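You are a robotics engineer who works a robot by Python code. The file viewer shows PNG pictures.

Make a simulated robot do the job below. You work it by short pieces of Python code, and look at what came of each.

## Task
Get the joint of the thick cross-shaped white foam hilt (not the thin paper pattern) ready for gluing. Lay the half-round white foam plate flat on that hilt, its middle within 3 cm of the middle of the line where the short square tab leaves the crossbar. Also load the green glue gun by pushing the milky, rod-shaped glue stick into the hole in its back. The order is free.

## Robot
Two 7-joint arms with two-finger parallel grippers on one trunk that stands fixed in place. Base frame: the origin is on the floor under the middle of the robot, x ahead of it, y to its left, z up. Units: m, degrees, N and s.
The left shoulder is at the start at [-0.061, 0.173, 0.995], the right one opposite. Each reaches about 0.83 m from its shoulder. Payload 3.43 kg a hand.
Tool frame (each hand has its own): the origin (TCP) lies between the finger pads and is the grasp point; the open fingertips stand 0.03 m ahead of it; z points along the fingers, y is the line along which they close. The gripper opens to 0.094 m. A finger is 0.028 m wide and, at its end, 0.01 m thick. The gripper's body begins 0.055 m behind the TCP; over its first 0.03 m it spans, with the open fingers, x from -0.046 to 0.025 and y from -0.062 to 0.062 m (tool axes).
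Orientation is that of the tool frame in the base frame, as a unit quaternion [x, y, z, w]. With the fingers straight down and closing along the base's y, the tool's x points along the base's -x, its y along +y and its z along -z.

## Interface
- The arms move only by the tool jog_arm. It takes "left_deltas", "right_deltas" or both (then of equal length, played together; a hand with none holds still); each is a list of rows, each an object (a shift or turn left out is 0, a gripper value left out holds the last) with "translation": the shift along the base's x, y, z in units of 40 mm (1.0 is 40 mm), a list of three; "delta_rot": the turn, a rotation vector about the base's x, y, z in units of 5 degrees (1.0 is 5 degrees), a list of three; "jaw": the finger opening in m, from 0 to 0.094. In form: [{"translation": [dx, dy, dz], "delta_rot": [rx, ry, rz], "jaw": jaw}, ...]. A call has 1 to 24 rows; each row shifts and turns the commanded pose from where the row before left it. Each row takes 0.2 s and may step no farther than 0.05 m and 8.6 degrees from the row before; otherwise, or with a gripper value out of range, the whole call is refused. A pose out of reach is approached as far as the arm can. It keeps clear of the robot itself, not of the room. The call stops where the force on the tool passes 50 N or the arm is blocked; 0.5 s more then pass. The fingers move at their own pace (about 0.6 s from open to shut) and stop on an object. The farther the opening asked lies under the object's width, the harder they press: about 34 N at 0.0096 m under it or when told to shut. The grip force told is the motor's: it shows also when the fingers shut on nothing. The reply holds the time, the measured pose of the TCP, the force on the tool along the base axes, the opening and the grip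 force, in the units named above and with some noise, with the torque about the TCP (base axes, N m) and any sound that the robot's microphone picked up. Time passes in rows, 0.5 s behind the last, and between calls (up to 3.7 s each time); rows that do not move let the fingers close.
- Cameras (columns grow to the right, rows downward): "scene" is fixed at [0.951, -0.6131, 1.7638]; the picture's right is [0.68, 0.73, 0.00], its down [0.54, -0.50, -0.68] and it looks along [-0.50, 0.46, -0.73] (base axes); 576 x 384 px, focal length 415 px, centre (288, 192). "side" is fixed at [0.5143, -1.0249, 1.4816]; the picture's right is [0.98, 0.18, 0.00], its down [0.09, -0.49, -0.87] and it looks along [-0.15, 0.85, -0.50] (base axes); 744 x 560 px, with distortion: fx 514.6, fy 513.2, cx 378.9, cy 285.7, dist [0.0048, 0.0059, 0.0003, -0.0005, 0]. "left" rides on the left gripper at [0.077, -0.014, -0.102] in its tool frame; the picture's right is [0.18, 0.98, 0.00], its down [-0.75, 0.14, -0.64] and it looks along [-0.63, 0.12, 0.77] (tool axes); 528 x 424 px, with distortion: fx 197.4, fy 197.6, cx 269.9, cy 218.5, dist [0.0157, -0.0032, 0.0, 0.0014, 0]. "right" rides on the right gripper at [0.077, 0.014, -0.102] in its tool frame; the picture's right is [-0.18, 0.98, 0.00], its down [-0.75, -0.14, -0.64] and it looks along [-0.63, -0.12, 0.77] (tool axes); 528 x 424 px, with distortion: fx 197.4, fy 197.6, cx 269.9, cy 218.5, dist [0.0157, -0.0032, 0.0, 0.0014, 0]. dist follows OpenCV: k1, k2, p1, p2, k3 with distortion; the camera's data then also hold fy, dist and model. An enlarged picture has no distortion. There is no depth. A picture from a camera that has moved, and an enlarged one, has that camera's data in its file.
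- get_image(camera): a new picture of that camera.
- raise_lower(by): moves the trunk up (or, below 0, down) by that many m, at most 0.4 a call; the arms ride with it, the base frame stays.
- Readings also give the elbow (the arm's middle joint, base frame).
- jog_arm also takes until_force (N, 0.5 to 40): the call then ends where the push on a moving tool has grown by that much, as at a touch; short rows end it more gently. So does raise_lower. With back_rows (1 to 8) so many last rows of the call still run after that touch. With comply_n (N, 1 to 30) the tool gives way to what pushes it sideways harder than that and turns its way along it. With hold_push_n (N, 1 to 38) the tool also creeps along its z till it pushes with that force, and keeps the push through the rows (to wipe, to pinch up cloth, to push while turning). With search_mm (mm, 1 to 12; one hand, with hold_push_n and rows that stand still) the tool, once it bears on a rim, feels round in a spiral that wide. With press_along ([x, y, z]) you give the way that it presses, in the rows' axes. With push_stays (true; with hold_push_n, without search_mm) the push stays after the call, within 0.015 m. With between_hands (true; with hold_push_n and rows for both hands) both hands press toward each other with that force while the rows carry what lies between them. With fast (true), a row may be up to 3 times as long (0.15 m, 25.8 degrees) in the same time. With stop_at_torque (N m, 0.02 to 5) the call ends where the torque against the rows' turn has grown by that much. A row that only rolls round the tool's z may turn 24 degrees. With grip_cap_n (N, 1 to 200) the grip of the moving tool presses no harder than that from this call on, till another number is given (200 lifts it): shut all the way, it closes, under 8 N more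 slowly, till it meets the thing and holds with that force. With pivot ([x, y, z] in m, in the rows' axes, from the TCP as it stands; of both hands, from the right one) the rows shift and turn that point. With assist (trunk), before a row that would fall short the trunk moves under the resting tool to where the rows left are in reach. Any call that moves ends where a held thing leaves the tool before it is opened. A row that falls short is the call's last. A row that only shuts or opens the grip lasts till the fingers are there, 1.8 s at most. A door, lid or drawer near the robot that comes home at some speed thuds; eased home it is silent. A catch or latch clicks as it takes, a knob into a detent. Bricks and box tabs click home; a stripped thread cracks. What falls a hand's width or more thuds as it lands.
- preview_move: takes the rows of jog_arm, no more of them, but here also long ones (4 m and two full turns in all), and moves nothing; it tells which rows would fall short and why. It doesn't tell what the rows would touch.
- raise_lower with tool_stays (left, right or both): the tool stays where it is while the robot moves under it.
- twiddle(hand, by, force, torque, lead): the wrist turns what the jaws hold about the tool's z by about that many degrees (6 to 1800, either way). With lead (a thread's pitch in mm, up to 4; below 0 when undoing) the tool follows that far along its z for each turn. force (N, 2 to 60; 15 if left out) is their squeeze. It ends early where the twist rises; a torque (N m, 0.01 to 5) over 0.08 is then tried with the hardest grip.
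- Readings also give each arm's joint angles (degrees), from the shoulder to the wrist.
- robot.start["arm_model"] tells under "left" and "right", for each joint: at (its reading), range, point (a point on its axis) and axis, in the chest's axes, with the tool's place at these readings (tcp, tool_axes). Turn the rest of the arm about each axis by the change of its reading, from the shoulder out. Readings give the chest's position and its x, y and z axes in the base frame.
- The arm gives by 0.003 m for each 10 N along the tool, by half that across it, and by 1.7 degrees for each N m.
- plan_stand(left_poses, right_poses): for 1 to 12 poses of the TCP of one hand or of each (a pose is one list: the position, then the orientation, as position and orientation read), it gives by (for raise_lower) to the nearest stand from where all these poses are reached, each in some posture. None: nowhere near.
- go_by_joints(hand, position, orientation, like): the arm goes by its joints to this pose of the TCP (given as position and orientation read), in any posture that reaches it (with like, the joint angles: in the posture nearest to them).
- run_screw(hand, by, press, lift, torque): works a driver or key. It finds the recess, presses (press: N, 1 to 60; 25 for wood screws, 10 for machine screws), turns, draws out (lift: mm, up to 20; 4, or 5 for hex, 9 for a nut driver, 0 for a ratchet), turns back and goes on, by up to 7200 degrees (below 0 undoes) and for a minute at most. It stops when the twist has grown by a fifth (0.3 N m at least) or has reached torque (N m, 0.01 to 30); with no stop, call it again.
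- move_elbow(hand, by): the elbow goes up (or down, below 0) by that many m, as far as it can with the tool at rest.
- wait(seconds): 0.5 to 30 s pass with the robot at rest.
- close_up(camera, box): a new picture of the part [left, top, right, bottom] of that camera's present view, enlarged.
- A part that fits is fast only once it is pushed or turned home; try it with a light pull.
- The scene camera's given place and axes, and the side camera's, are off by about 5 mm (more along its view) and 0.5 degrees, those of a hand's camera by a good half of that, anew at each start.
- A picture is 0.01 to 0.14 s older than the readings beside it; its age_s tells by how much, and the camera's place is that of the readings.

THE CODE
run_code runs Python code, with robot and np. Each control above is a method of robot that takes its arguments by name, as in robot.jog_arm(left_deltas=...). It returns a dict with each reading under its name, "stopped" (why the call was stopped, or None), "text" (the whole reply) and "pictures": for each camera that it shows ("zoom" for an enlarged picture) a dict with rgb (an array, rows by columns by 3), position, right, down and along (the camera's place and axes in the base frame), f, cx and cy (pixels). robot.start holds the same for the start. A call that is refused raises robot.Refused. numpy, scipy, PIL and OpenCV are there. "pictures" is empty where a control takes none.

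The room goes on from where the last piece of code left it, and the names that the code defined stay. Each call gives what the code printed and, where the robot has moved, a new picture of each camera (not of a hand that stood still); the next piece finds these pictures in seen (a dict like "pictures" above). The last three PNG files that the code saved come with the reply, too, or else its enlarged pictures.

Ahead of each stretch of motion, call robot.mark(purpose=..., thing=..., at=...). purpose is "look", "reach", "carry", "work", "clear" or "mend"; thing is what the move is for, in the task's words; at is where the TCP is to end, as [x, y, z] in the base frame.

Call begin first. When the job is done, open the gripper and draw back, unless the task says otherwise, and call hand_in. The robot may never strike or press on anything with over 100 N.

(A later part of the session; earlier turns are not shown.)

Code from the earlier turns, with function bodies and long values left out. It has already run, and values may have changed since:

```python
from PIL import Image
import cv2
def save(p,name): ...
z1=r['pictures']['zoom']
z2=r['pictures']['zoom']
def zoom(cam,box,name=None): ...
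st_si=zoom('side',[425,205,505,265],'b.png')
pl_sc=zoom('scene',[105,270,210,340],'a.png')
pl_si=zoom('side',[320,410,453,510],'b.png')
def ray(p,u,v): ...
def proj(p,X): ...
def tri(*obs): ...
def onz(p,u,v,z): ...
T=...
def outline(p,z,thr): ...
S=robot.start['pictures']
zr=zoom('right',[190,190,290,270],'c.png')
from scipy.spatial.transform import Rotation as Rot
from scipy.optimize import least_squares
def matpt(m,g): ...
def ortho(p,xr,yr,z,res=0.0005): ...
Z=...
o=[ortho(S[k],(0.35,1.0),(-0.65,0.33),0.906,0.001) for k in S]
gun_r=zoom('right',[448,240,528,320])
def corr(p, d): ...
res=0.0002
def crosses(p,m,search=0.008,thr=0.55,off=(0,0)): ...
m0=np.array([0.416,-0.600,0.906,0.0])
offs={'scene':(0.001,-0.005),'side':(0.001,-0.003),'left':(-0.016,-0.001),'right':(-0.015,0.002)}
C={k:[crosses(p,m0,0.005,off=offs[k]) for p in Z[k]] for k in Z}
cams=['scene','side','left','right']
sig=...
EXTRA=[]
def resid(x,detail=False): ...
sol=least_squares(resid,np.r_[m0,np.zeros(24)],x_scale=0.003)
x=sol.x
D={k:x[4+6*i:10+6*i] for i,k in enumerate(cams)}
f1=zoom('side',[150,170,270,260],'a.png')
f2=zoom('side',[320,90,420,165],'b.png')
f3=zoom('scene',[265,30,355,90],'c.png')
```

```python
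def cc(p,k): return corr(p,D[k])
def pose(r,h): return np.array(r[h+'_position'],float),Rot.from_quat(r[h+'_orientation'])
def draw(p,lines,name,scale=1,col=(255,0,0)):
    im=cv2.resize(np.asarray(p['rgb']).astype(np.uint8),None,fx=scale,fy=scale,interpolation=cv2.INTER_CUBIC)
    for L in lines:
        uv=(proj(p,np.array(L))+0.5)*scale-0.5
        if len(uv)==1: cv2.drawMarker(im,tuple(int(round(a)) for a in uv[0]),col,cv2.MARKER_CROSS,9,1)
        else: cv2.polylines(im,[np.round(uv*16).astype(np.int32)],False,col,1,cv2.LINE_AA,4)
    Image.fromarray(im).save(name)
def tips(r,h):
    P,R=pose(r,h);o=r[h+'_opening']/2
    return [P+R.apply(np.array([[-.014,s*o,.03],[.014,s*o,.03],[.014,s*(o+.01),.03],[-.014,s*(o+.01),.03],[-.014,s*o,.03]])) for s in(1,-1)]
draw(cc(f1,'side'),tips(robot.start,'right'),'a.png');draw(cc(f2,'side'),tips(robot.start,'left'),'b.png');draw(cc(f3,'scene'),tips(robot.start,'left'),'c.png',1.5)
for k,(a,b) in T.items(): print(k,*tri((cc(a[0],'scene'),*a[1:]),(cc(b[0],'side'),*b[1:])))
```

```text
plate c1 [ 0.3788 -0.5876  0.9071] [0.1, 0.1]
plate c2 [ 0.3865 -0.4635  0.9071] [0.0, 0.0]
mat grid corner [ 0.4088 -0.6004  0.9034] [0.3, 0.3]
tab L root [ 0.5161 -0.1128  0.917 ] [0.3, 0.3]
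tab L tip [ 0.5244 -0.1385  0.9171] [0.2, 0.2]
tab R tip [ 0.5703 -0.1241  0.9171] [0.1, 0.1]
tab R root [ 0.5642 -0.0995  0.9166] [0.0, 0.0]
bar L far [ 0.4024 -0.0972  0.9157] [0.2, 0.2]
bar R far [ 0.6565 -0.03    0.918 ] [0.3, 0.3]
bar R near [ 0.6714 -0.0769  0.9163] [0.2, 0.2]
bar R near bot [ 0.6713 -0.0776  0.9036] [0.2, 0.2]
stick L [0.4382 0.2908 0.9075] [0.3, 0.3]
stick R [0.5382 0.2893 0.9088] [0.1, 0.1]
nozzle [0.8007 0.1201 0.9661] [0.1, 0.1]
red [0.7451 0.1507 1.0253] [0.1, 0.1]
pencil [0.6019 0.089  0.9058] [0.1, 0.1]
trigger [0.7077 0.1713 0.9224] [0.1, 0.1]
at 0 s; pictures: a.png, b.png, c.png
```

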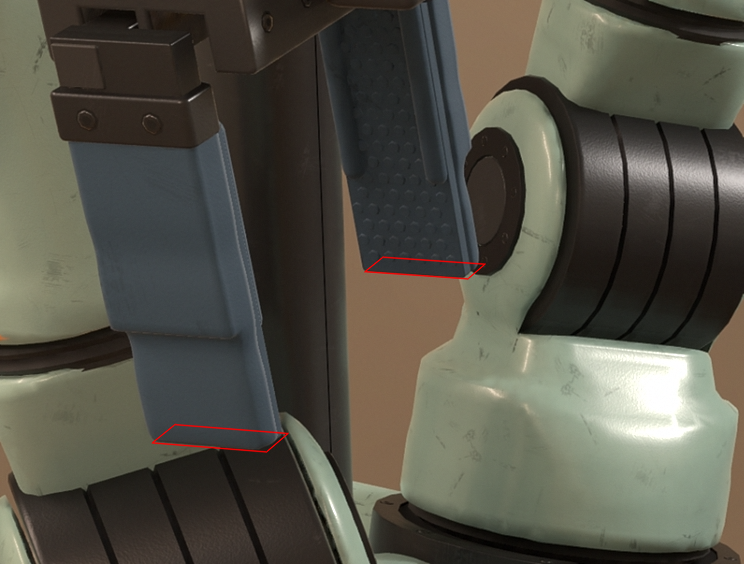

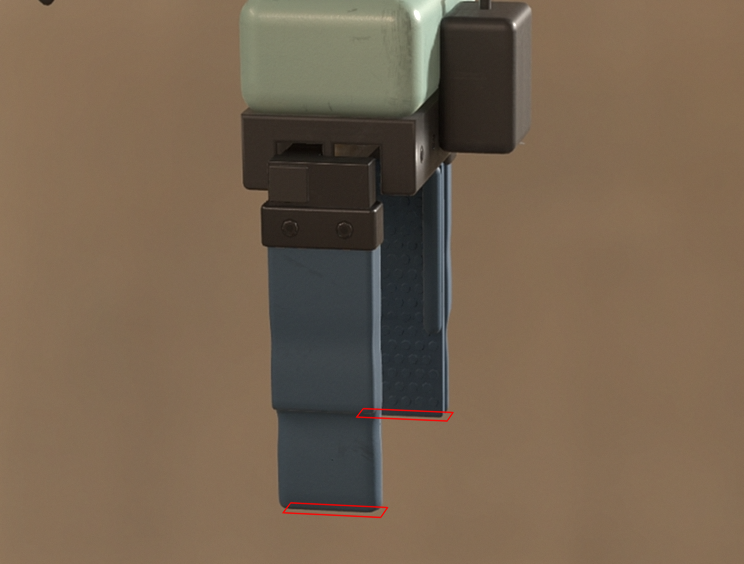

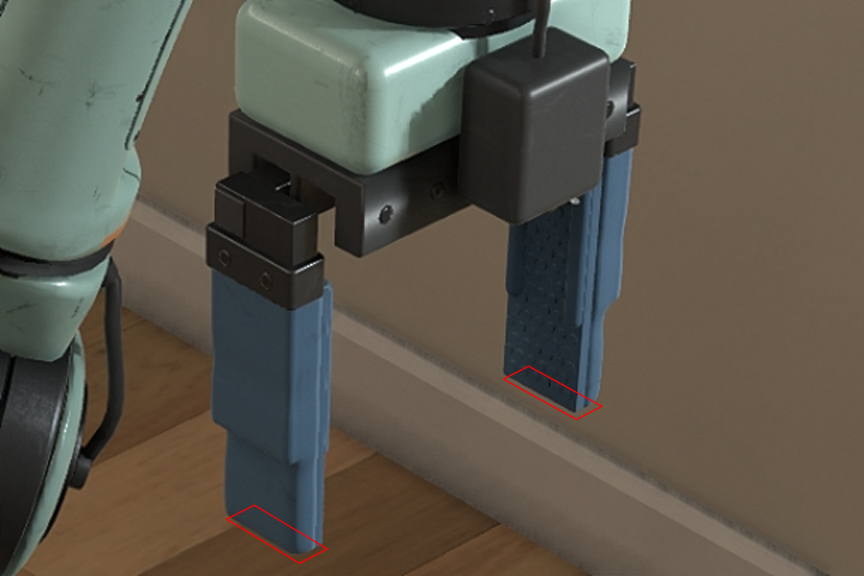

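```python
f4=zoom('scene',[65,75,155,135],'b.png')
KN=[]
def tool(r,h,v): P,R=pose(r,h);return P+R.apply(v)
KN+=[('side',f1,(415.5,274),tool(robot.start,'right',[0,.047,.03])),('side',f2,(443,417),tool(robot.start,'left',[-.0135,.047,.03])),
     ('scene',f3,(359.5,261.5),tool(robot.start,'left',[0,.047,.03]))]
def kn(x):
    r=[]
    for k,p,uv,X in KN:
        i=cams.index(k);q=corr(p,x[4+6*i:10+6*i])
        r.append((proj(q,X)[0]-uv)/p['f']*np.linalg.norm(X-q['position'])/0.0005)
    return np.concatenate(r)
EXTRA=[kn]
def refit():
    global x,D,mat
    sol=least_squares(resid,x,x_scale=0.003);x=sol.x;mat=x[:4]
    print(x[:4],resid(x,True),np.sqrt(np.diag(np.linalg.inv(sol.jac.T@sol.jac)))[:4],kn(x))
    D={k:x[4+6*i:10+6*i] for i,k in enumerate(cams)}
    for k in D:print(k,D[k][:3]*1000,np.degrees(D[k][3:]))
refit()
for k,(a,b) in T.items(): print(k,*tri((cc(a[0],'scene'),*a[1:]),(cc(b[0],'side'),*b[1:])))
zt=mat[2]+0.0047
for p,k in ((pl_sc,'scene'),(pl_si,'side')):
    PL=outline(cc(p,k),zt,140)
    print(cv2.minAreaRect((PL[:,:2]*1000).astype(np.float32)))
c1=onz(cc(pl_si,'side'),125,450,zt);c2=onz(cc(pl_si,'side'),261,78,zt)
e=(c2-c1)/np.linalg.norm(c2-c1);n=np.array([e[1],-e[0],0]);mid=(c1+c2)/2;print(c1,c2,mid,e,n)
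s=(PL-mid)@e;d=(PL-mid)@n
for a in np.arange(-60,61,5):
    k=abs(s*1000-a)<0.3;print(a,round(d[k].max()*1000,1),round(d[k].min()*1000,1))
```

```text
[ 0.4086 -0.601   0.9022  0.0008] {'scene': np.float64(0.10032204517560817), 'side': np.float64(0.07530510286594042), 'left': np.float64(0.09915962515481144), 'right': np.float64(0.08438656279677326)} [0.0009 0.0008 0.0005 0.0013] [-0.0305 -1.267  -0.1761  0.3698 -0.1881  1.0189]
scene [-3.7995 -0.3317  3.6227] [ 0.2426 -0.022  -0.4661]
side [-3.6194  0.0045 -5.1786] [ 0.0052 -0.3553  0.1019]
left [-1.01    1.0379  3.9369] [-0.4358  0.021   0.1578]
right [0.296  0.0784 2.3475] [-0.349  -0.278  -0.2675]
plate c1 [ 0.3787 -0.5885  0.9064] [0.1, 0.1]
plate c2 [ 0.3865 -0.4644  0.9065] [0.0, 0.0]
mat grid corner [ 0.4087 -0.6014  0.9027] [0.3, 0.3]
tab L root [ 0.5167 -0.1139  0.9164] [0.3, 0.3]
tab L tip [ 0.5249 -0.1396  0.9164] [0.2, 0.2]
tab R tip [ 0.5708 -0.1253  0.9165] [0.1, 0.1]
tab R root [ 0.5648 -0.1006  0.916 ] [0.0, 0.0]
bar L far [ 0.4029 -0.0981  0.9151] [0.2, 0.2]
bar R far [ 0.6572 -0.0313  0.9173] [0.3, 0.3]
bar R near [ 0.672  -0.0782  0.9156] [0.2, 0.2]
bar R near bot [ 0.6719 -0.0789  0.903 ] [0.2, 0.2]
stick L [0.4392 0.2898 0.9068] [0.3, 0.3]
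stick R [0.5393 0.2882 0.9081] [0.1, 0.1]
nozzle [0.8016 0.1186 0.9655] [0.1, 0.1]
red [0.746  0.1493 1.0247] [0.1, 0.1]
pencil [0.6027 0.0878 0.9052] [0.1, 0.1]
trigger [0.7087 0.17   0.9217] [0.1, 0.1]
((431.2416076660156, -529.9486083984375), (128.18157958984375, 97.8595962524414), 86.43440246582031)
((431.30316162109375, -529.9920654296875), (128.21807861328125, 98.01516723632812), 86.42546844482422)
[ 0.379  -0.589   0.9069] [ 0.3867 -0.4649  0.9069] [ 0.3828 -0.527   0.9069] [0.0618 0.9981 0.    ] [ 0.9981 -0.0618  0.    ]
-60 52.2 -0.4
-55 62.4 -0.3
-50 70.0 -0.3
-45 76.2 -0.4
-40 81.0 -0.3
-35 85.1 -0.3
-30 88.3 -0.3
-25 90.8 -0.4
-20 93.1 -0.4
-15 94.9 -0.3
-10 96.1 -0.3
-5 96.9 -0.3
0 97.4 -0.3
5 97.5 -0.3
10 97.1 -0.2
15 96.3 -0.3
20 95.2 -0.2
25 93.6 -0.3
30 91.2 -0.3
35 88.2 -0.3
40 84.7 -0.4
45 80.1 -0.1
50 74.9 -0.3
55 67.4 -0.3
60 55.5 -0.3
at 0 s; pictures: b.png
```

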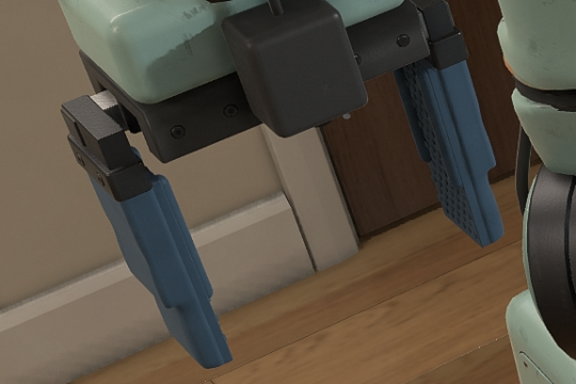

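```python
g_sc=zoom('scene',[405,160,501,240],'a.png');g_si=zoom('side',[495,190,619,283],'b.png');g_r=zoom('right',[478,270,528,320],'c.png')
N=np.array([0.8016,0.1186,0.9655])
print(tri((cc(gun_r,'right'),434,316),(cc(z2,'side'),305,103)))
print(tri((cc(gun_r,'right'),64,323),(cc(z2,'side'),547,279),(cc(z1,'scene'),383,303)))
def Rz(a):return Rot.from_euler('z',a,degrees=True)
def Ry(a):return Rot.from_euler('y',a,degrees=True)
def Rx(a):return Rot.from_euler('x',a,degrees=True)
R0=Rot.from_quat([0,1,0,0])
def PS(P,R):return [*map(float,P),*map(float,R.as_quat())]
def ps(l=None,r=None):
    kw={}
    if l:kw['left_poses']=l
    if r:kw['right_poses']=r
    try:
        o=robot.plan_stand(**kw);return o.get('by'),o['text']
    except robot.Refused as ex:return str(ex)
print(ps(r=[PS([0.425,-0.565,0.933],Rz(76.5)*R0)]))
print(ps(r=[PS([0.5,-0.125,0.947],Rz(5)*R0)]))
print(ps(r=[PS([0.72,0.16,1.03],Rz(-28)*R0)]))
print(ps(l=[PS([0.65,0.2,1.08],Rz(-28)*R0)]))
print(ps(l=[PS([0.72,0.16,1.03],Rz(-28)*R0)]))
for xx in np.arange(0.5,0.9,0.04):print(round(xx,2),ps(l=[PS([xx,0.173,0.933],R0)])[0],ps(l=[PS([xx,0.173,1.05],R0)])[0],ps(l=[PS([xx+.2,0.173,1.05],Ry(-90)*R0)])[0])
```

```text
(array([0.6665, 0.1939, 1.0346]), [1.9, 1.9])
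(array([0.8016, 0.1178, 0.9652]), [1.3, 0.6, 0.7])
(None, 'by: None')
(0.0, 'by: 0.0')
(None, 'by: None')
(None, 'by: None')
(None, 'by: None')
0.5 0.0 None 0.0
0.54 None None None
0.58 None None None
0.62 None None None
0.66 None None None
0.7 None None None
0.74 None None None
0.78 None None None
0.82 None None None
0.86 None None None
at 0 s; pictures: scene, side, a.png, b.png, c.png
```

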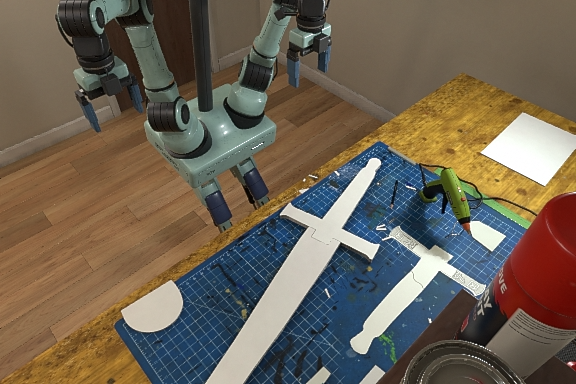

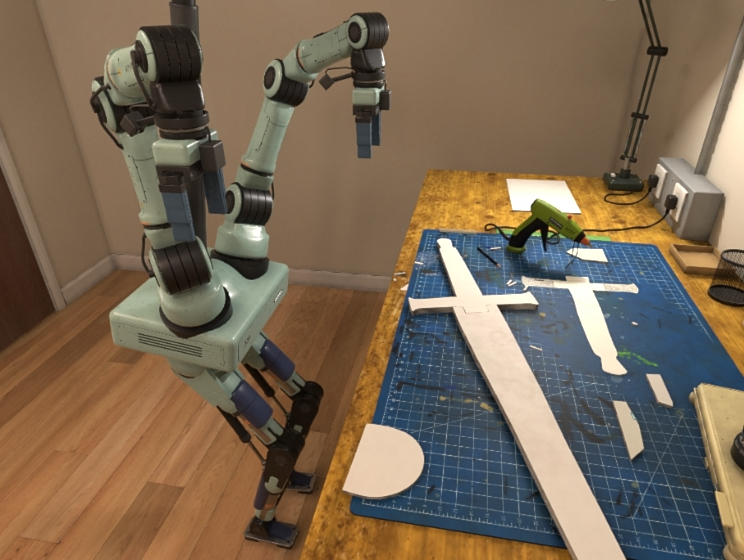

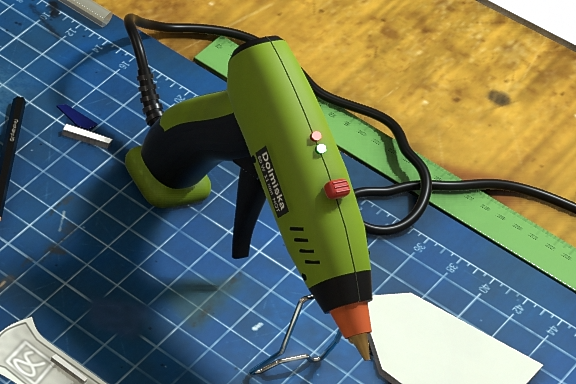

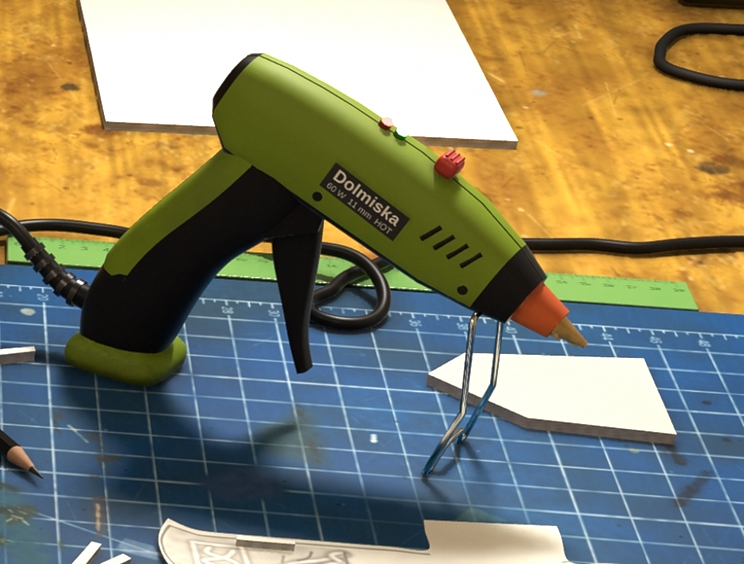

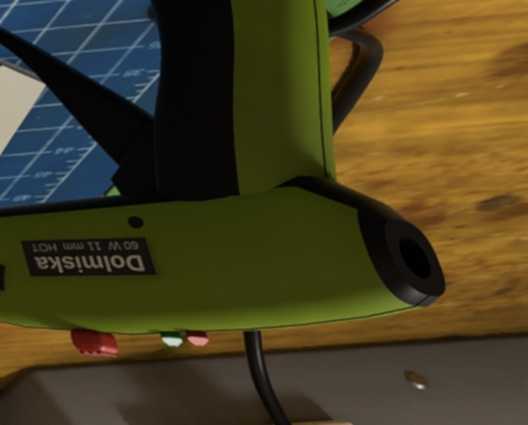

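```python
AM=robot.start['arm_model']
last=robot.start
def fk(h,q,r=None,pts=False):
    r=r or last
    a=AM[h];P=np.array(a['point']+[a['tcp']],float);ax=np.array(a['axis'],float);Tm=np.array(a['tool_axes'],float)
    for i in range(7):
        Rm=Rot.from_rotvec(ax[i]/np.linalg.norm(ax[i])*np.radians(q[i]-a['at'][i])).as_matrix()
        P[i+1:]=(P[i+1:]-P[i])@Rm.T+P[i];ax[i+1:]=ax[i+1:]@Rm.T;Tm=Tm@Rm.T
    CA=np.array(r['chest axes']);P=P@CA+np.array(r['chest position']);Tm=Tm@CA
    return (P if pts else P[-1]),Rot.from_matrix(Tm.T)
print(fk('left',last['left_joint angles'],pts=True)[0]);print(fk('right',last['right_joint angles'],pts=True)[0])
def row(dp,dr=(0,0,0),jaw=None):
    d={'translation':[float(a)/0.04 for a in dp],'delta_rot':[float(np.degrees(a))/5 for a in dr]}
    if jaw is not None:d['jaw']=float(jaw)
    return d
def prev(h,wps):
    P,R=pose(last,h);rows=[]
    for P2,R2 in wps:
        rows.append(row(np.array(P2)-P,(R2*R.inv()).as_rotvec()));P,R=np.array(P2),R2
    return robot.preview_move(**{h+'_deltas':rows})
o=prev('right',[([0.425,-0.565,0.99],Rz(76.5)*R0),([0.425,-0.565,0.933],Rz(76.5)*R0)]);print(o)
o=prev('right',[([0.43,-0.487,0.99],Rz(96.5)*R0),([0.43,-0.487,0.933],Rz(96.5)*R0)]);print(o['text'])
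o=prev('right',[([0.43,-0.487,0.99],Rz(-83.5)*R0),([0.43,-0.487,0.933],Rz(-83.5)*R0)]);print(o['text'])
for xx in (0.64,0.66,0.68,0.70,0.72):
    print(xx,prev('left',[([xx,0.19,1.04],Rz(-28)*Ry(-62)*R0)])['text'])
```

```text
[[-0.0834  0.1199  0.8482]
 [-0.0612  0.1741  0.995 ]
 [-0.033   0.1949  1.0852]
 [ 0.0583  0.2185  1.2932]
 [ 0.1317  0.1824  1.3536]
 [ 0.2885  0.0703  1.4151]
 [ 0.2885  0.0702  1.3451]
 [ 0.2885  0.0703  1.2101]]
[[-0.0834 -0.1185  0.8482]
 [-0.0613 -0.1727  0.995 ]
 [-0.0774 -0.1695  1.0903]
 [-0.0886 -0.185   1.318 ]
 [-0.0262 -0.2439  1.3726]
 [ 0.1224 -0.3744  1.415 ]
 [ 0.1225 -0.3745  1.345 ]
 [ 0.1224 -0.3745  1.21  ]]
{'stopped': None, 'text': 'right hand would fall short: row 1, 2 (row 1: the arm is stretched; short by 0.048 m and 9.0 degrees; the last pose is in reach with the trunk moved by 0.05 m; with assist the robot looks for a place from which the rows are in reach)', 'right hand would fall short': 'row 1, 2 (row 1: the arm is stretched; short by 0.048 m and 9.0 degrees; the last pose is in reach with the trunk moved by 0.05 m; with assist the robot looks for a place from which the rows are in reach)', 'pictures': {}}
every row is in reach
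every row is in reach
0.64 every row is in reach
0.66 every row is in reach
0.68 every row is in reach
0.7 every row is in reach
0.72 left hand would fall short: row 1 (row 1: the arm is stretched; short by 0.035 m and 5.0 degrees; the last pose is in reach with the trunk moved by 0.05 m; with assist the robot looks for a place from which the rows are in reach)
at 0 s; pictures: scene, side
```

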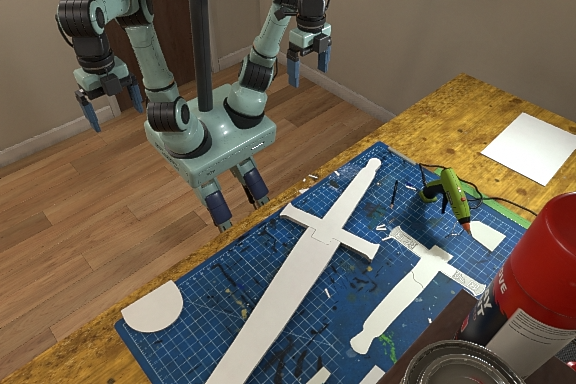

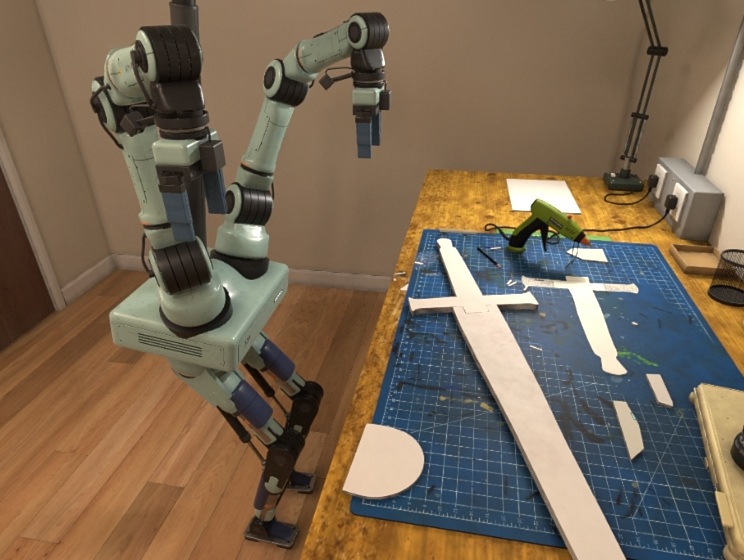

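```python
PLa=outline(cc(pl_sc,'scene'),zt,140)[:,:2];PLb=outline(cc(pl_si,'side'),zt,140)[:,:2]
PLL=np.vstack([PLa,PLb])
def grasp_for(PLL,head,chord):
    u=np.array([np.cos(np.radians(head)),np.sin(np.radians(head))]);t=np.array([-u[1],u[0]])
    U=PLL@u;Tt=PLL@t
    for t0 in np.arange(Tt.mean(),Tt.max(),0.0002):
        k=(Tt>t0)&(Tt<t0+0.028)
        if np.ptp(U[k])<=chord:break
    a=PLL[k][U[k].argmin()];b=PLL[k][U[k].argmax()]
    ang=[]
    for q in(a,b):
        nb=PLL[np.linalg.norm(PLL-q,axis=1)<0.004];v=np.linalg.svd(nb-nb.mean(0))[2][1];ang.append(np.degrees(np.arccos(abs(v@u))))
    return u*(U[k].max()+U[k].min())/2+t*(t0+0.014),ang,a,b
for hd in(-3.5,2,6,8,10,12,14):print(hd,*grasp_for(PLL,hd,0.0905))
HEAD=9.5
g,_,_,_=grasp_for(PLL,HEAD,0.0905)
Gp=np.array([*g,0.9335]);Rg=Rz(HEAD-90)*R0
tabmid=np.array([0.5408,-0.1072,0.9165])
pmid=mid+n*0.046+e*0.002
turn=109
Pp=tabmid+Rz(turn).apply((Gp-pmid)*[1,1,0])+[0,0,0.031];Rp=Rz(turn)*Rg
print(Gp,Pp)
print(prev('right',[(Gp+[0,0,.06],Rg),(Gp,Rg),(Gp+[0,0,.06],Rg),(Pp+[0,0,.05],Rp),(Pp,Rp)])['text'])
fake={'right_position':Gp,'right_orientation':Rg.as_quat(),'right_opening':0.094}
draw(cc(pl_si,'side'),tips(fake,'right'),'a.png')
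```

```text
-3.5 [ 0.4304 -0.4839] [np.float64(0.1266138260424536), np.float64(30.82346870151773)] [ 0.385  -0.4859] [ 0.4746 -0.5006]
2 [ 0.4287 -0.4878] [np.float64(5.239839110954426), np.float64(26.48415877583149)] [ 0.384  -0.5033] [ 0.4744 -0.4999]
6 [ 0.4273 -0.49  ] [np.float64(9.163027836360111), np.float64(22.870954183813513)] [ 0.3838 -0.5083] [ 0.4737 -0.4991]
8 [ 0.4264 -0.4906] [np.float64(11.301755341819852), np.float64(22.405860169674824)] [ 0.3836 -0.5105] [ 0.473  -0.4975]
10 [ 0.4257 -0.491 ] [np.float64(13.749237350867393), np.float64(20.404235255990947)] [ 0.3834 -0.5118] [ 0.4727 -0.4969]
12 [ 0.4249 -0.4916] [np.float64(15.953060737717372), np.float64(19.20870974934315)] [ 0.3834 -0.5138] [ 0.472  -0.4956]
14 [ 0.4238 -0.4917] [np.float64(17.770283434495266), np.float64(19.41217184615492)] [ 0.3834 -0.5162] [ 0.4708 -0.4938]
[ 0.4258 -0.491   0.9335] [ 0.507  -0.122   0.9475]
every row is in reach
at 0 s; pictures: scene, side, a.png
```

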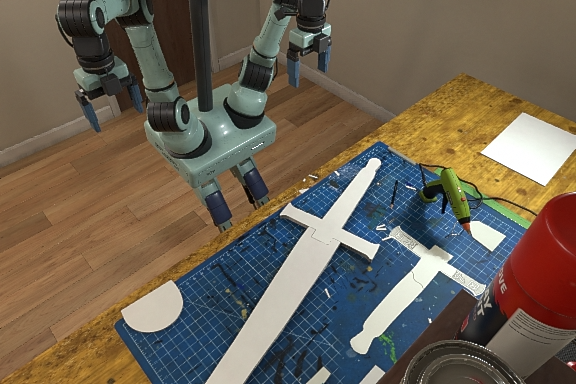

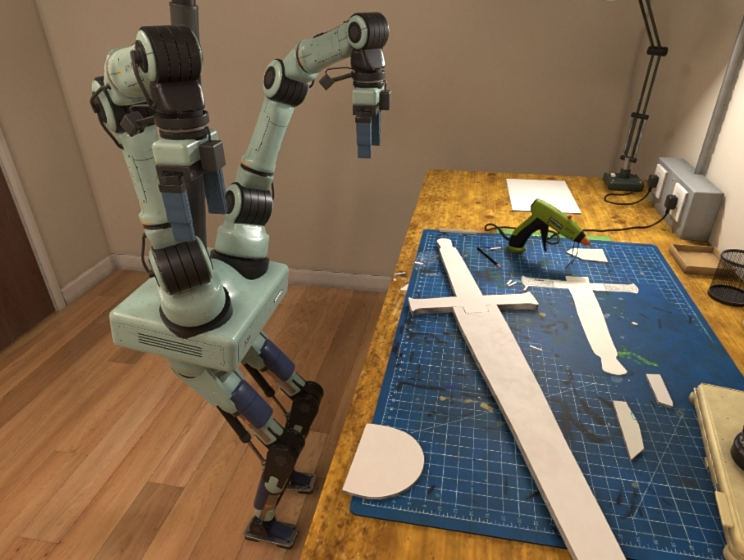

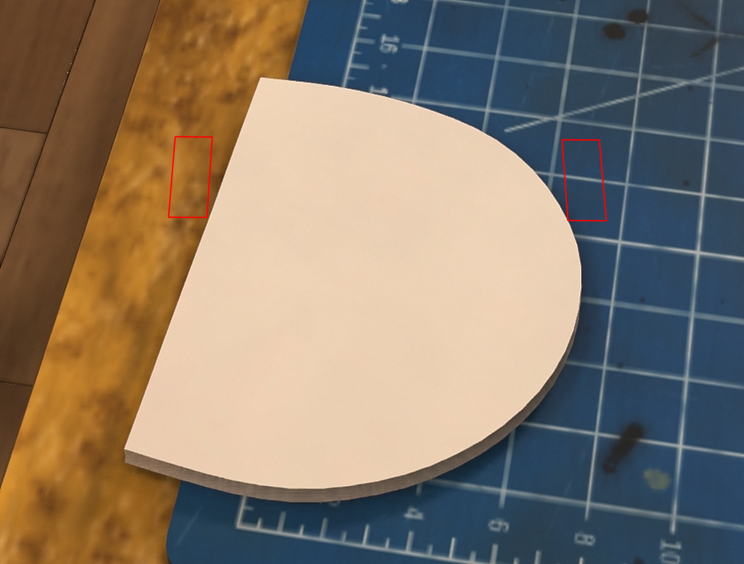

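```python
from math import comb
def path(P0,R0_,ctrl,P1,R1,n,rot_span=(0,1),jaw=None):
    pts=np.array([P0,*ctrl,P1],float);k=len(pts)-1
    tt=np.linspace(0,1,400);B=sum(comb(k,i)*((1-tt)**(k-i)*tt**i)[:,None]*pts[i] for i in range(k+1))
    L=np.r_[0,np.cumsum(np.linalg.norm(np.diff(B,axis=0),axis=1))]+tt*1e-9;L/=L[-1]
    w=np.minimum(1,np.minimum(np.arange(n)+0.7,n-np.arange(n)-0.4)/3.0) if n>3 else np.ones(n)
    s=np.r_[0,np.cumsum(w)/w.sum()]
    Q=np.stack([np.interp(s,L,B[:,i]) for i in range(3)],1)
    sr=np.clip((s-rot_span[0])/(rot_span[1]-rot_span[0]),0,1);rv=(R1*R0_.inv()).as_rotvec()
    return [row(Q[i+1]-Q[i],rv*(sr[i+1]-sr[i]),jaw) for i in range(n)]
def brief(r,h):
    print('t',r['time'],'stopped:',r['stopped'])
    for k in r:
        if k.startswith(h) or k not in robot.start:print(' ',k,r[k])
def go(h,P1,R1=None,ctrl=(),n=10,rot_span=(0,1),jaw=None,check=True,**kw):
    global last
    P,R=pose(last,h);R1=R if R1 is None else R1
    rows=path(P,R,ctrl,np.array(P1,float),R1,n,rot_span,jaw)
    if check:
        t=robot.preview_move(**{h+'_deltas':rows})['text']
        if 'every row is in reach' not in t:raise RuntimeError(t)
    last=robot.jog_arm(**{h+'_deltas':rows},**kw);brief(last,h)
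    P,R=pose(last,h);print('  err mm',(P-P1)*1000,'deg',np.degrees((R*R1.inv()).as_rotvec()))
    return last
HEAD=10
g,_,_,_=grasp_for(PLL,HEAD,0.0902);Gp=np.array([*g,0.9335]);Rg=Rz(HEAD-90)*R0
robot.mark(purpose='reach',thing='half-round white foam plate',at=list(map(float,Gp)))
go('right',Gp+[0,0,.018],Rg,ctrl=[Gp+[-0.03,0.01,.17]],n=16,rot_span=(0,0.92))
print(last['chest position'],last['chest axes'])
a=zoom('side',[330,385,463,485]);draw(cc(a,'side'),tips(last,'right'),'a.png')
b=zoom('right',[140,90,400,299]);draw(cc(b,'right'),tips(last,'right')+[np.c_[PLb,np.full(len(PLb),zt)]],'b.png',2)
c=zoom('scene',[115,255,211,335]);draw(cc(c,'scene'),tips(last,'right'),'c.png',1.5)
```

```text
t 3.8 stopped: None
  right_position [0.4254, -0.4904, 0.9509]
  right_orientation [0.642, 0.767, 0.0, -0.001]
  right_force [-0.5, 0.5, 0.1]
  right_wrist_torque [0.03, -0.02, 0.0]
  right_opening 0.094
  right_finger_force 0.1
  right_joint angles [37.1, 38.1, 28.7, 43.4, -33.9, 87.0, 59.7]
  right_elbow [0.1529, -0.3679, 1.1439]
  right joints allow a turn about the tool's z of [120.0, -240.0]
  err mm [ 0.0459 -0.165  -0.6   ] deg [0.0736 0.0878 0.1395]
[-0.091, 0.0007, 0.9994] [[0.9888, 0.0, -0.1495], [0.0, 1.0, 0.0], [0.1495, 0.0, 0.9888]]
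at 4 s; pictures: scene, right, side, a.png, b.png, c.png
```

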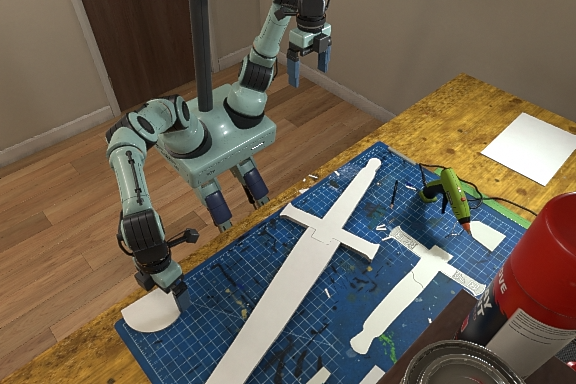

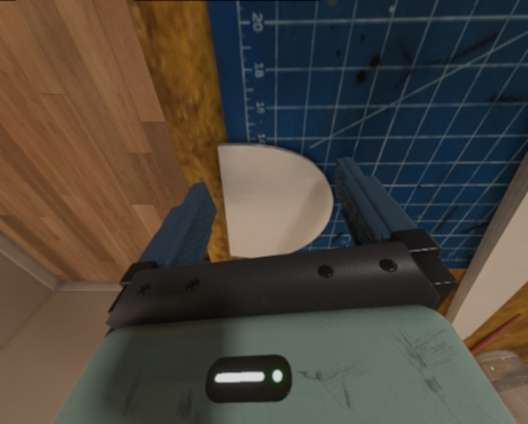

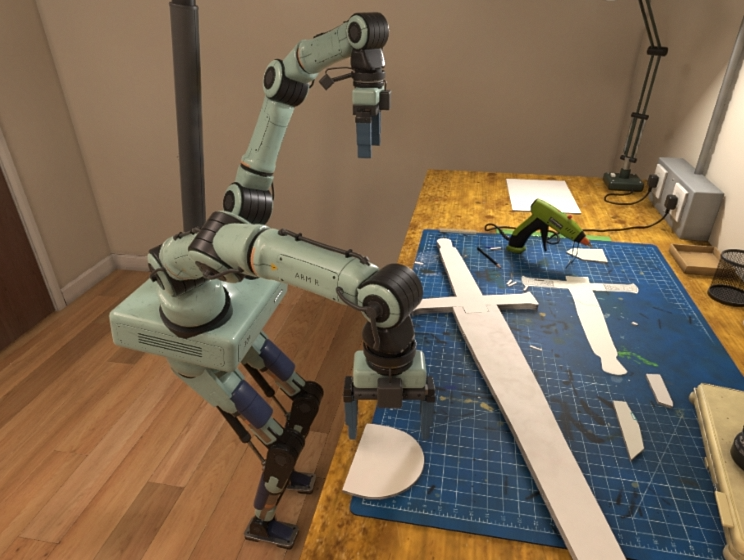

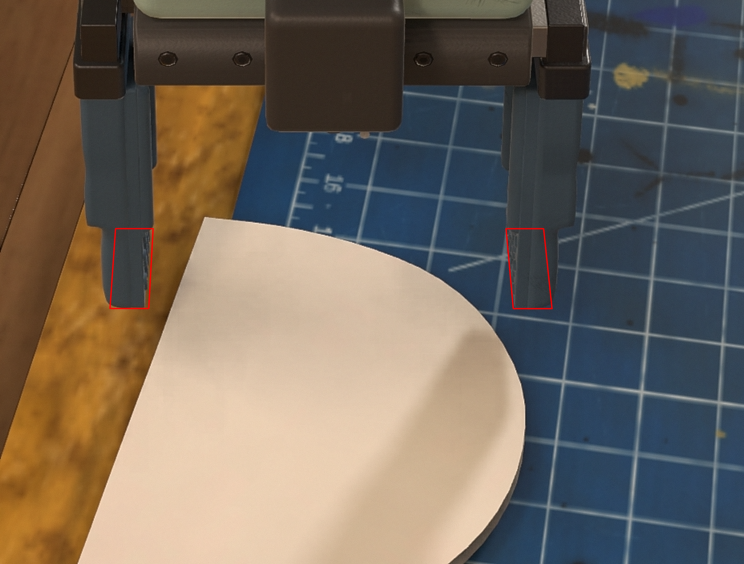

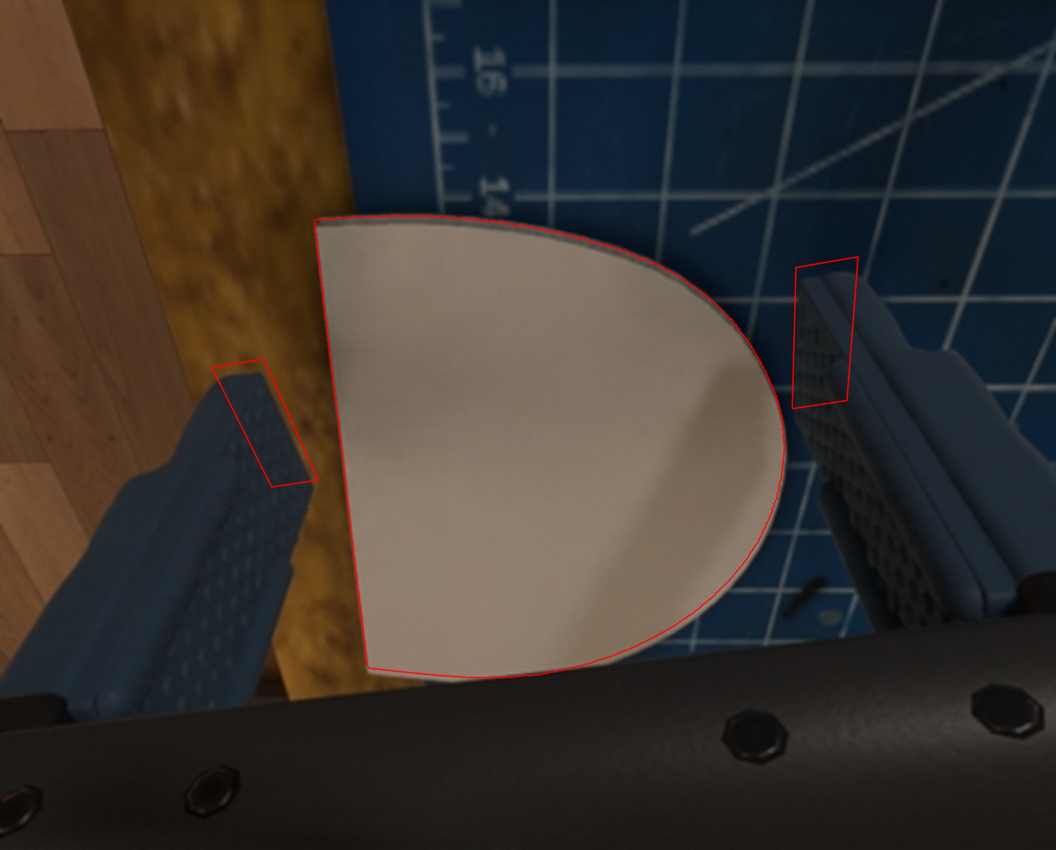

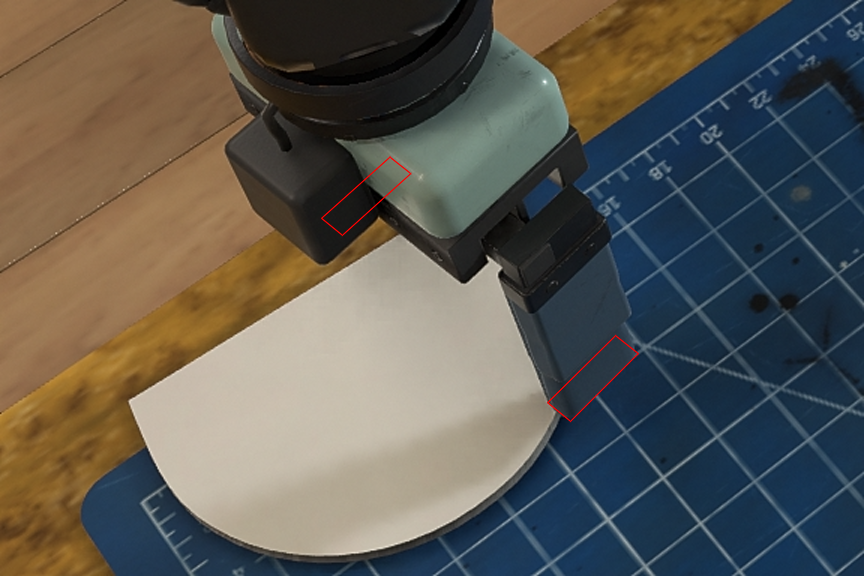

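```python
def addviews(k,boxes):
    for bx in boxes:
        p=zoom(k,bx);c=crosses(cc(p,k),mat,0.004)
        Z[k].append(p);C[k].append(c);print(k,len(c),np.median(c[:,4:],0) if len(c) else '')
addviews('right',[[230,0,430,160]])
refit()
go('right',[Gp[0],Gp[1],mat[2]+0.0305],Rg,n=6,until_force=2.5)
a=zoom('side',[330,400,463,500],'a.png');b=zoom('right',[140,90,400,299],'b.png')
```

```text
right 18 [ 0.0004 -0.0016]
[ 0.408  -0.6023  0.9026 -0.0007] {'scene': np.float64(0.09918989864344838), 'side': np.float64(0.07596672675254637), 'left': np.float64(0.09922802428231398), 'right': np.float64(0.08801774324689507)} [0.0002 0.0002 0.0003 0.0006] [ 1.1727 -1.1668 -0.781   0.5148  0.5289  0.5695]
scene [-5.5855  0.1568  2.66  ] [ 0.2452  0.0303 -0.4013]
side [-5.0363  0.2762 -6.3513] [ 0.0062 -0.2823  0.1438]
left [-2.0174  1.4312  3.7866] [-0.4374 -0.0341  0.2219]
right [-0.3676 -0.1711  1.9752] [-0.3884 -0.3393 -0.1996]
t 5.4 stopped: None
  right_position [0.425, -0.49, 0.9339]
  right_orientation [0.642, 0.767, 0.0, -0.001]
  right_force [-0.9, -0.4, -0.2]
  right_wrist_torque [-0.02, -0.02, 0.01]
  right_opening 0.094
  right_finger_force 0.1
  right_joint angles [38.1, 38.3, 28.3, 46.4, -33.6, 83.9, 60.3]
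  right_elbow [0.1501, -0.3719, 1.1416]
  right joints allow a turn about the tool's z of [120.0, -240.0]
  err mm [-0.3541  0.235   0.7727] deg [0.0736 0.0878 0.1395]
at 5 s; pictures: scene, right, side, a.png, b.png
```

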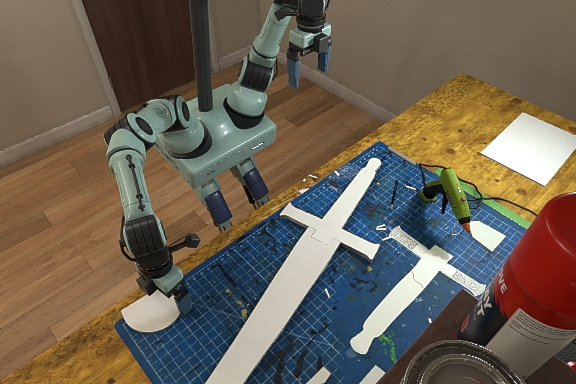

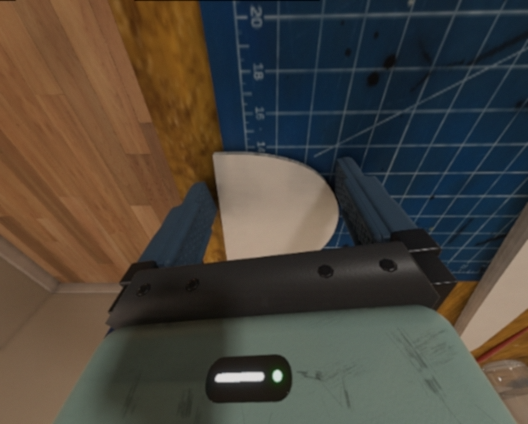

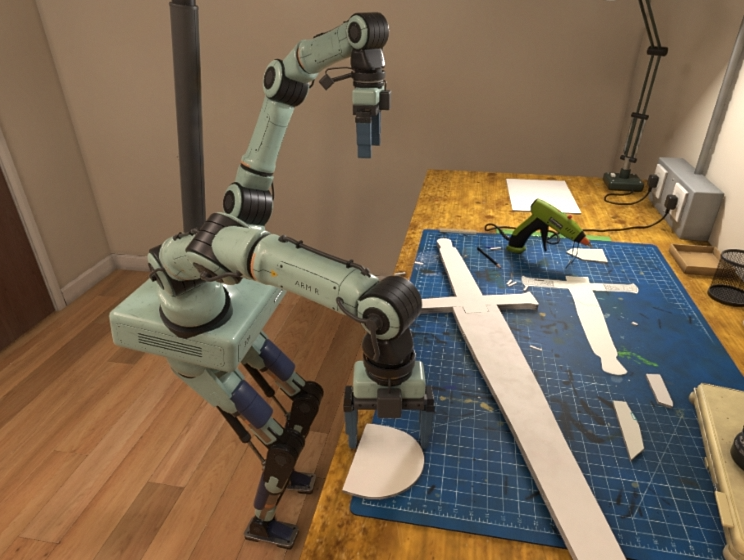

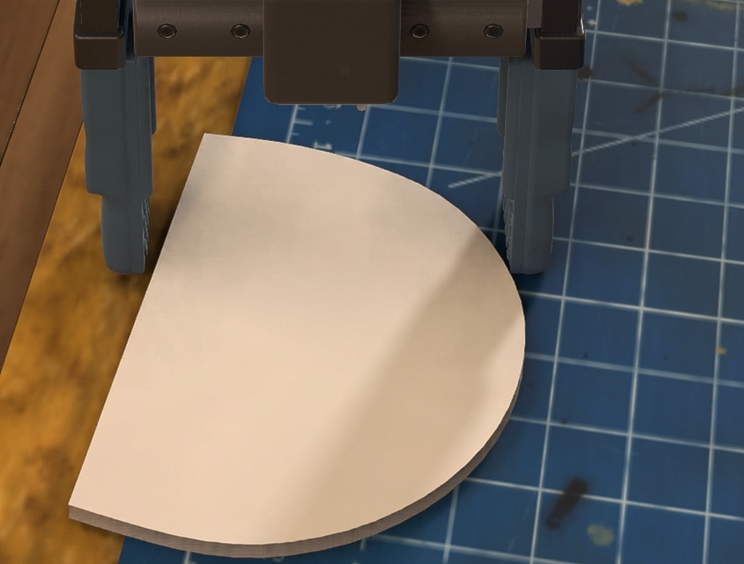

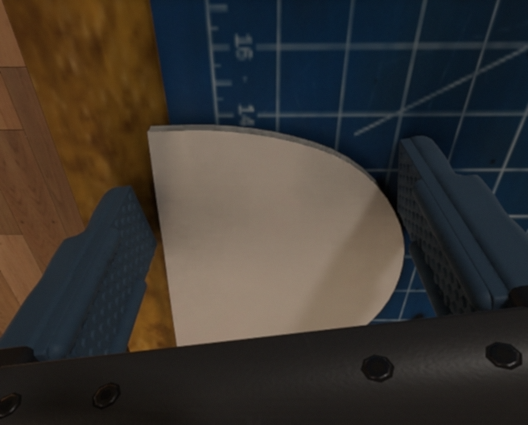

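```python
last=robot.jog_arm(right_deltas=[row([0,0,-0.0005],jaw=0.080),row([0,0,0],jaw=0.080),row([0,0,0])],grip_cap_n=7);brief(last,'right')
a=zoom('side',[330,400,463,500],'a.png');b0=zoom('right',[140,90,400,299],'b.png')
```

```text
t 6.3 stopped: None
  left_mean force [-0.15, 0.03, -0.09]
  right_position [0.425, -0.49, 0.9338]
  right_orientation [0.642, 0.767, 0.0, -0.001]
  right_force [-0.1, -0.2, 0.5]
  right_mean force [-0.32, 0.24, -0.13]
  right_wrist_torque [-0.01, -0.01, 0.01]
  right_opening 0.09
  right_finger_force 5.7
  right_joint angles [38.1, 38.3, 28.3, 46.5, -33.6, 83.9, 60.3]
  right_elbow [0.1501, -0.3719, 1.1416]
  right joints allow a turn about the tool's z of [120.0, -240.0]
at 6 s; pictures: scene, right, side, a.png, b.png
```

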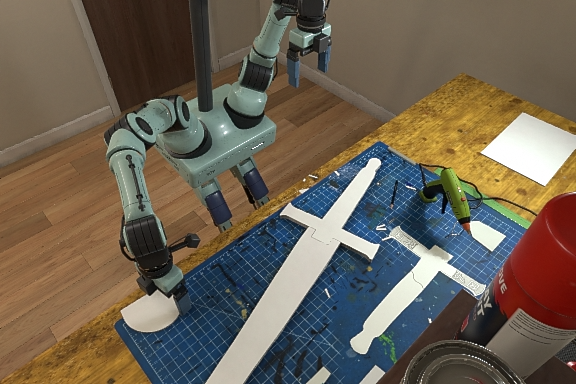

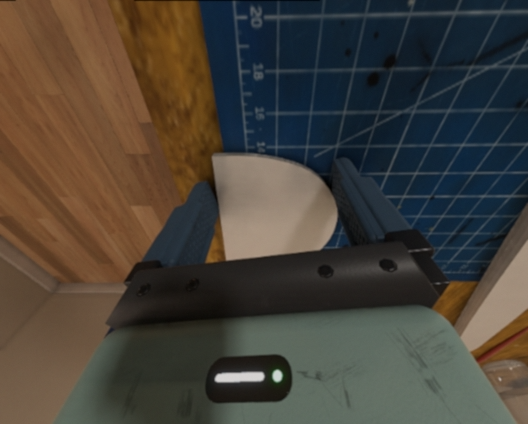

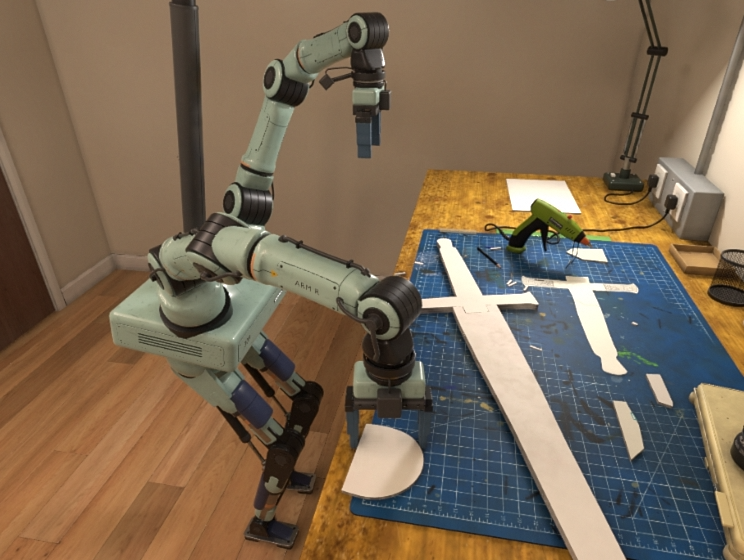

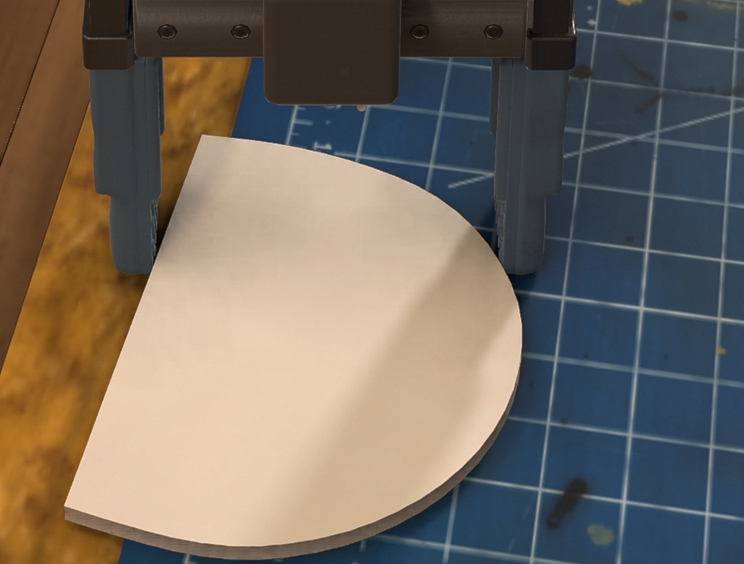

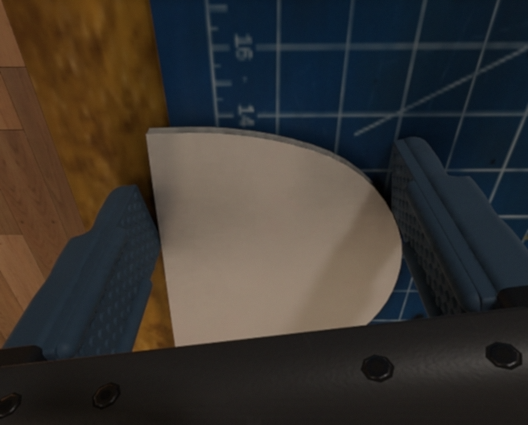

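```python
Pg,Rg_=pose(last,'right')
Pp=tabmid+Rz(turn).apply((Pg-(pmid+[-.001,-.001,0]))*[1,1,0])+[0,0,0.032];Rp=Rz(turn)*Rg
robot.mark(purpose='carry',thing='half-round white foam plate',at=list(map(float,Pp)))
go('right',Pg+[0,0.004,0.028],Rg,n=4)
a=zoom('side',[330,385,463,485],'a.png');b=zoom('right',[140,90,400,299],'b.png')
```

```text
t 7.8 stopped: None
  right_position [0.4253, -0.4861, 0.9604]
  right_orientation [0.642, 0.767, 0.0, -0.001]
  right_force [0.4, 0.2, 0.1]
  right_wrist_torque [0.03, 0.0, 0.01]
  right_opening 0.09
  right_finger_force 6.6
  right_joint angles [36.2, 37.6, 28.0, 42.5, -33.4, 88.2, 59.6]
  right_elbow [0.1522, -0.3633, 1.1448]
  right joints allow a turn about the tool's z of [120.0, -240.0]
  err mm [ 0.3 -0.1 -1.4] deg [0.0736 0.0878 0.1395]
at 8 s; pictures: scene, right, side, a.png, b.png
```

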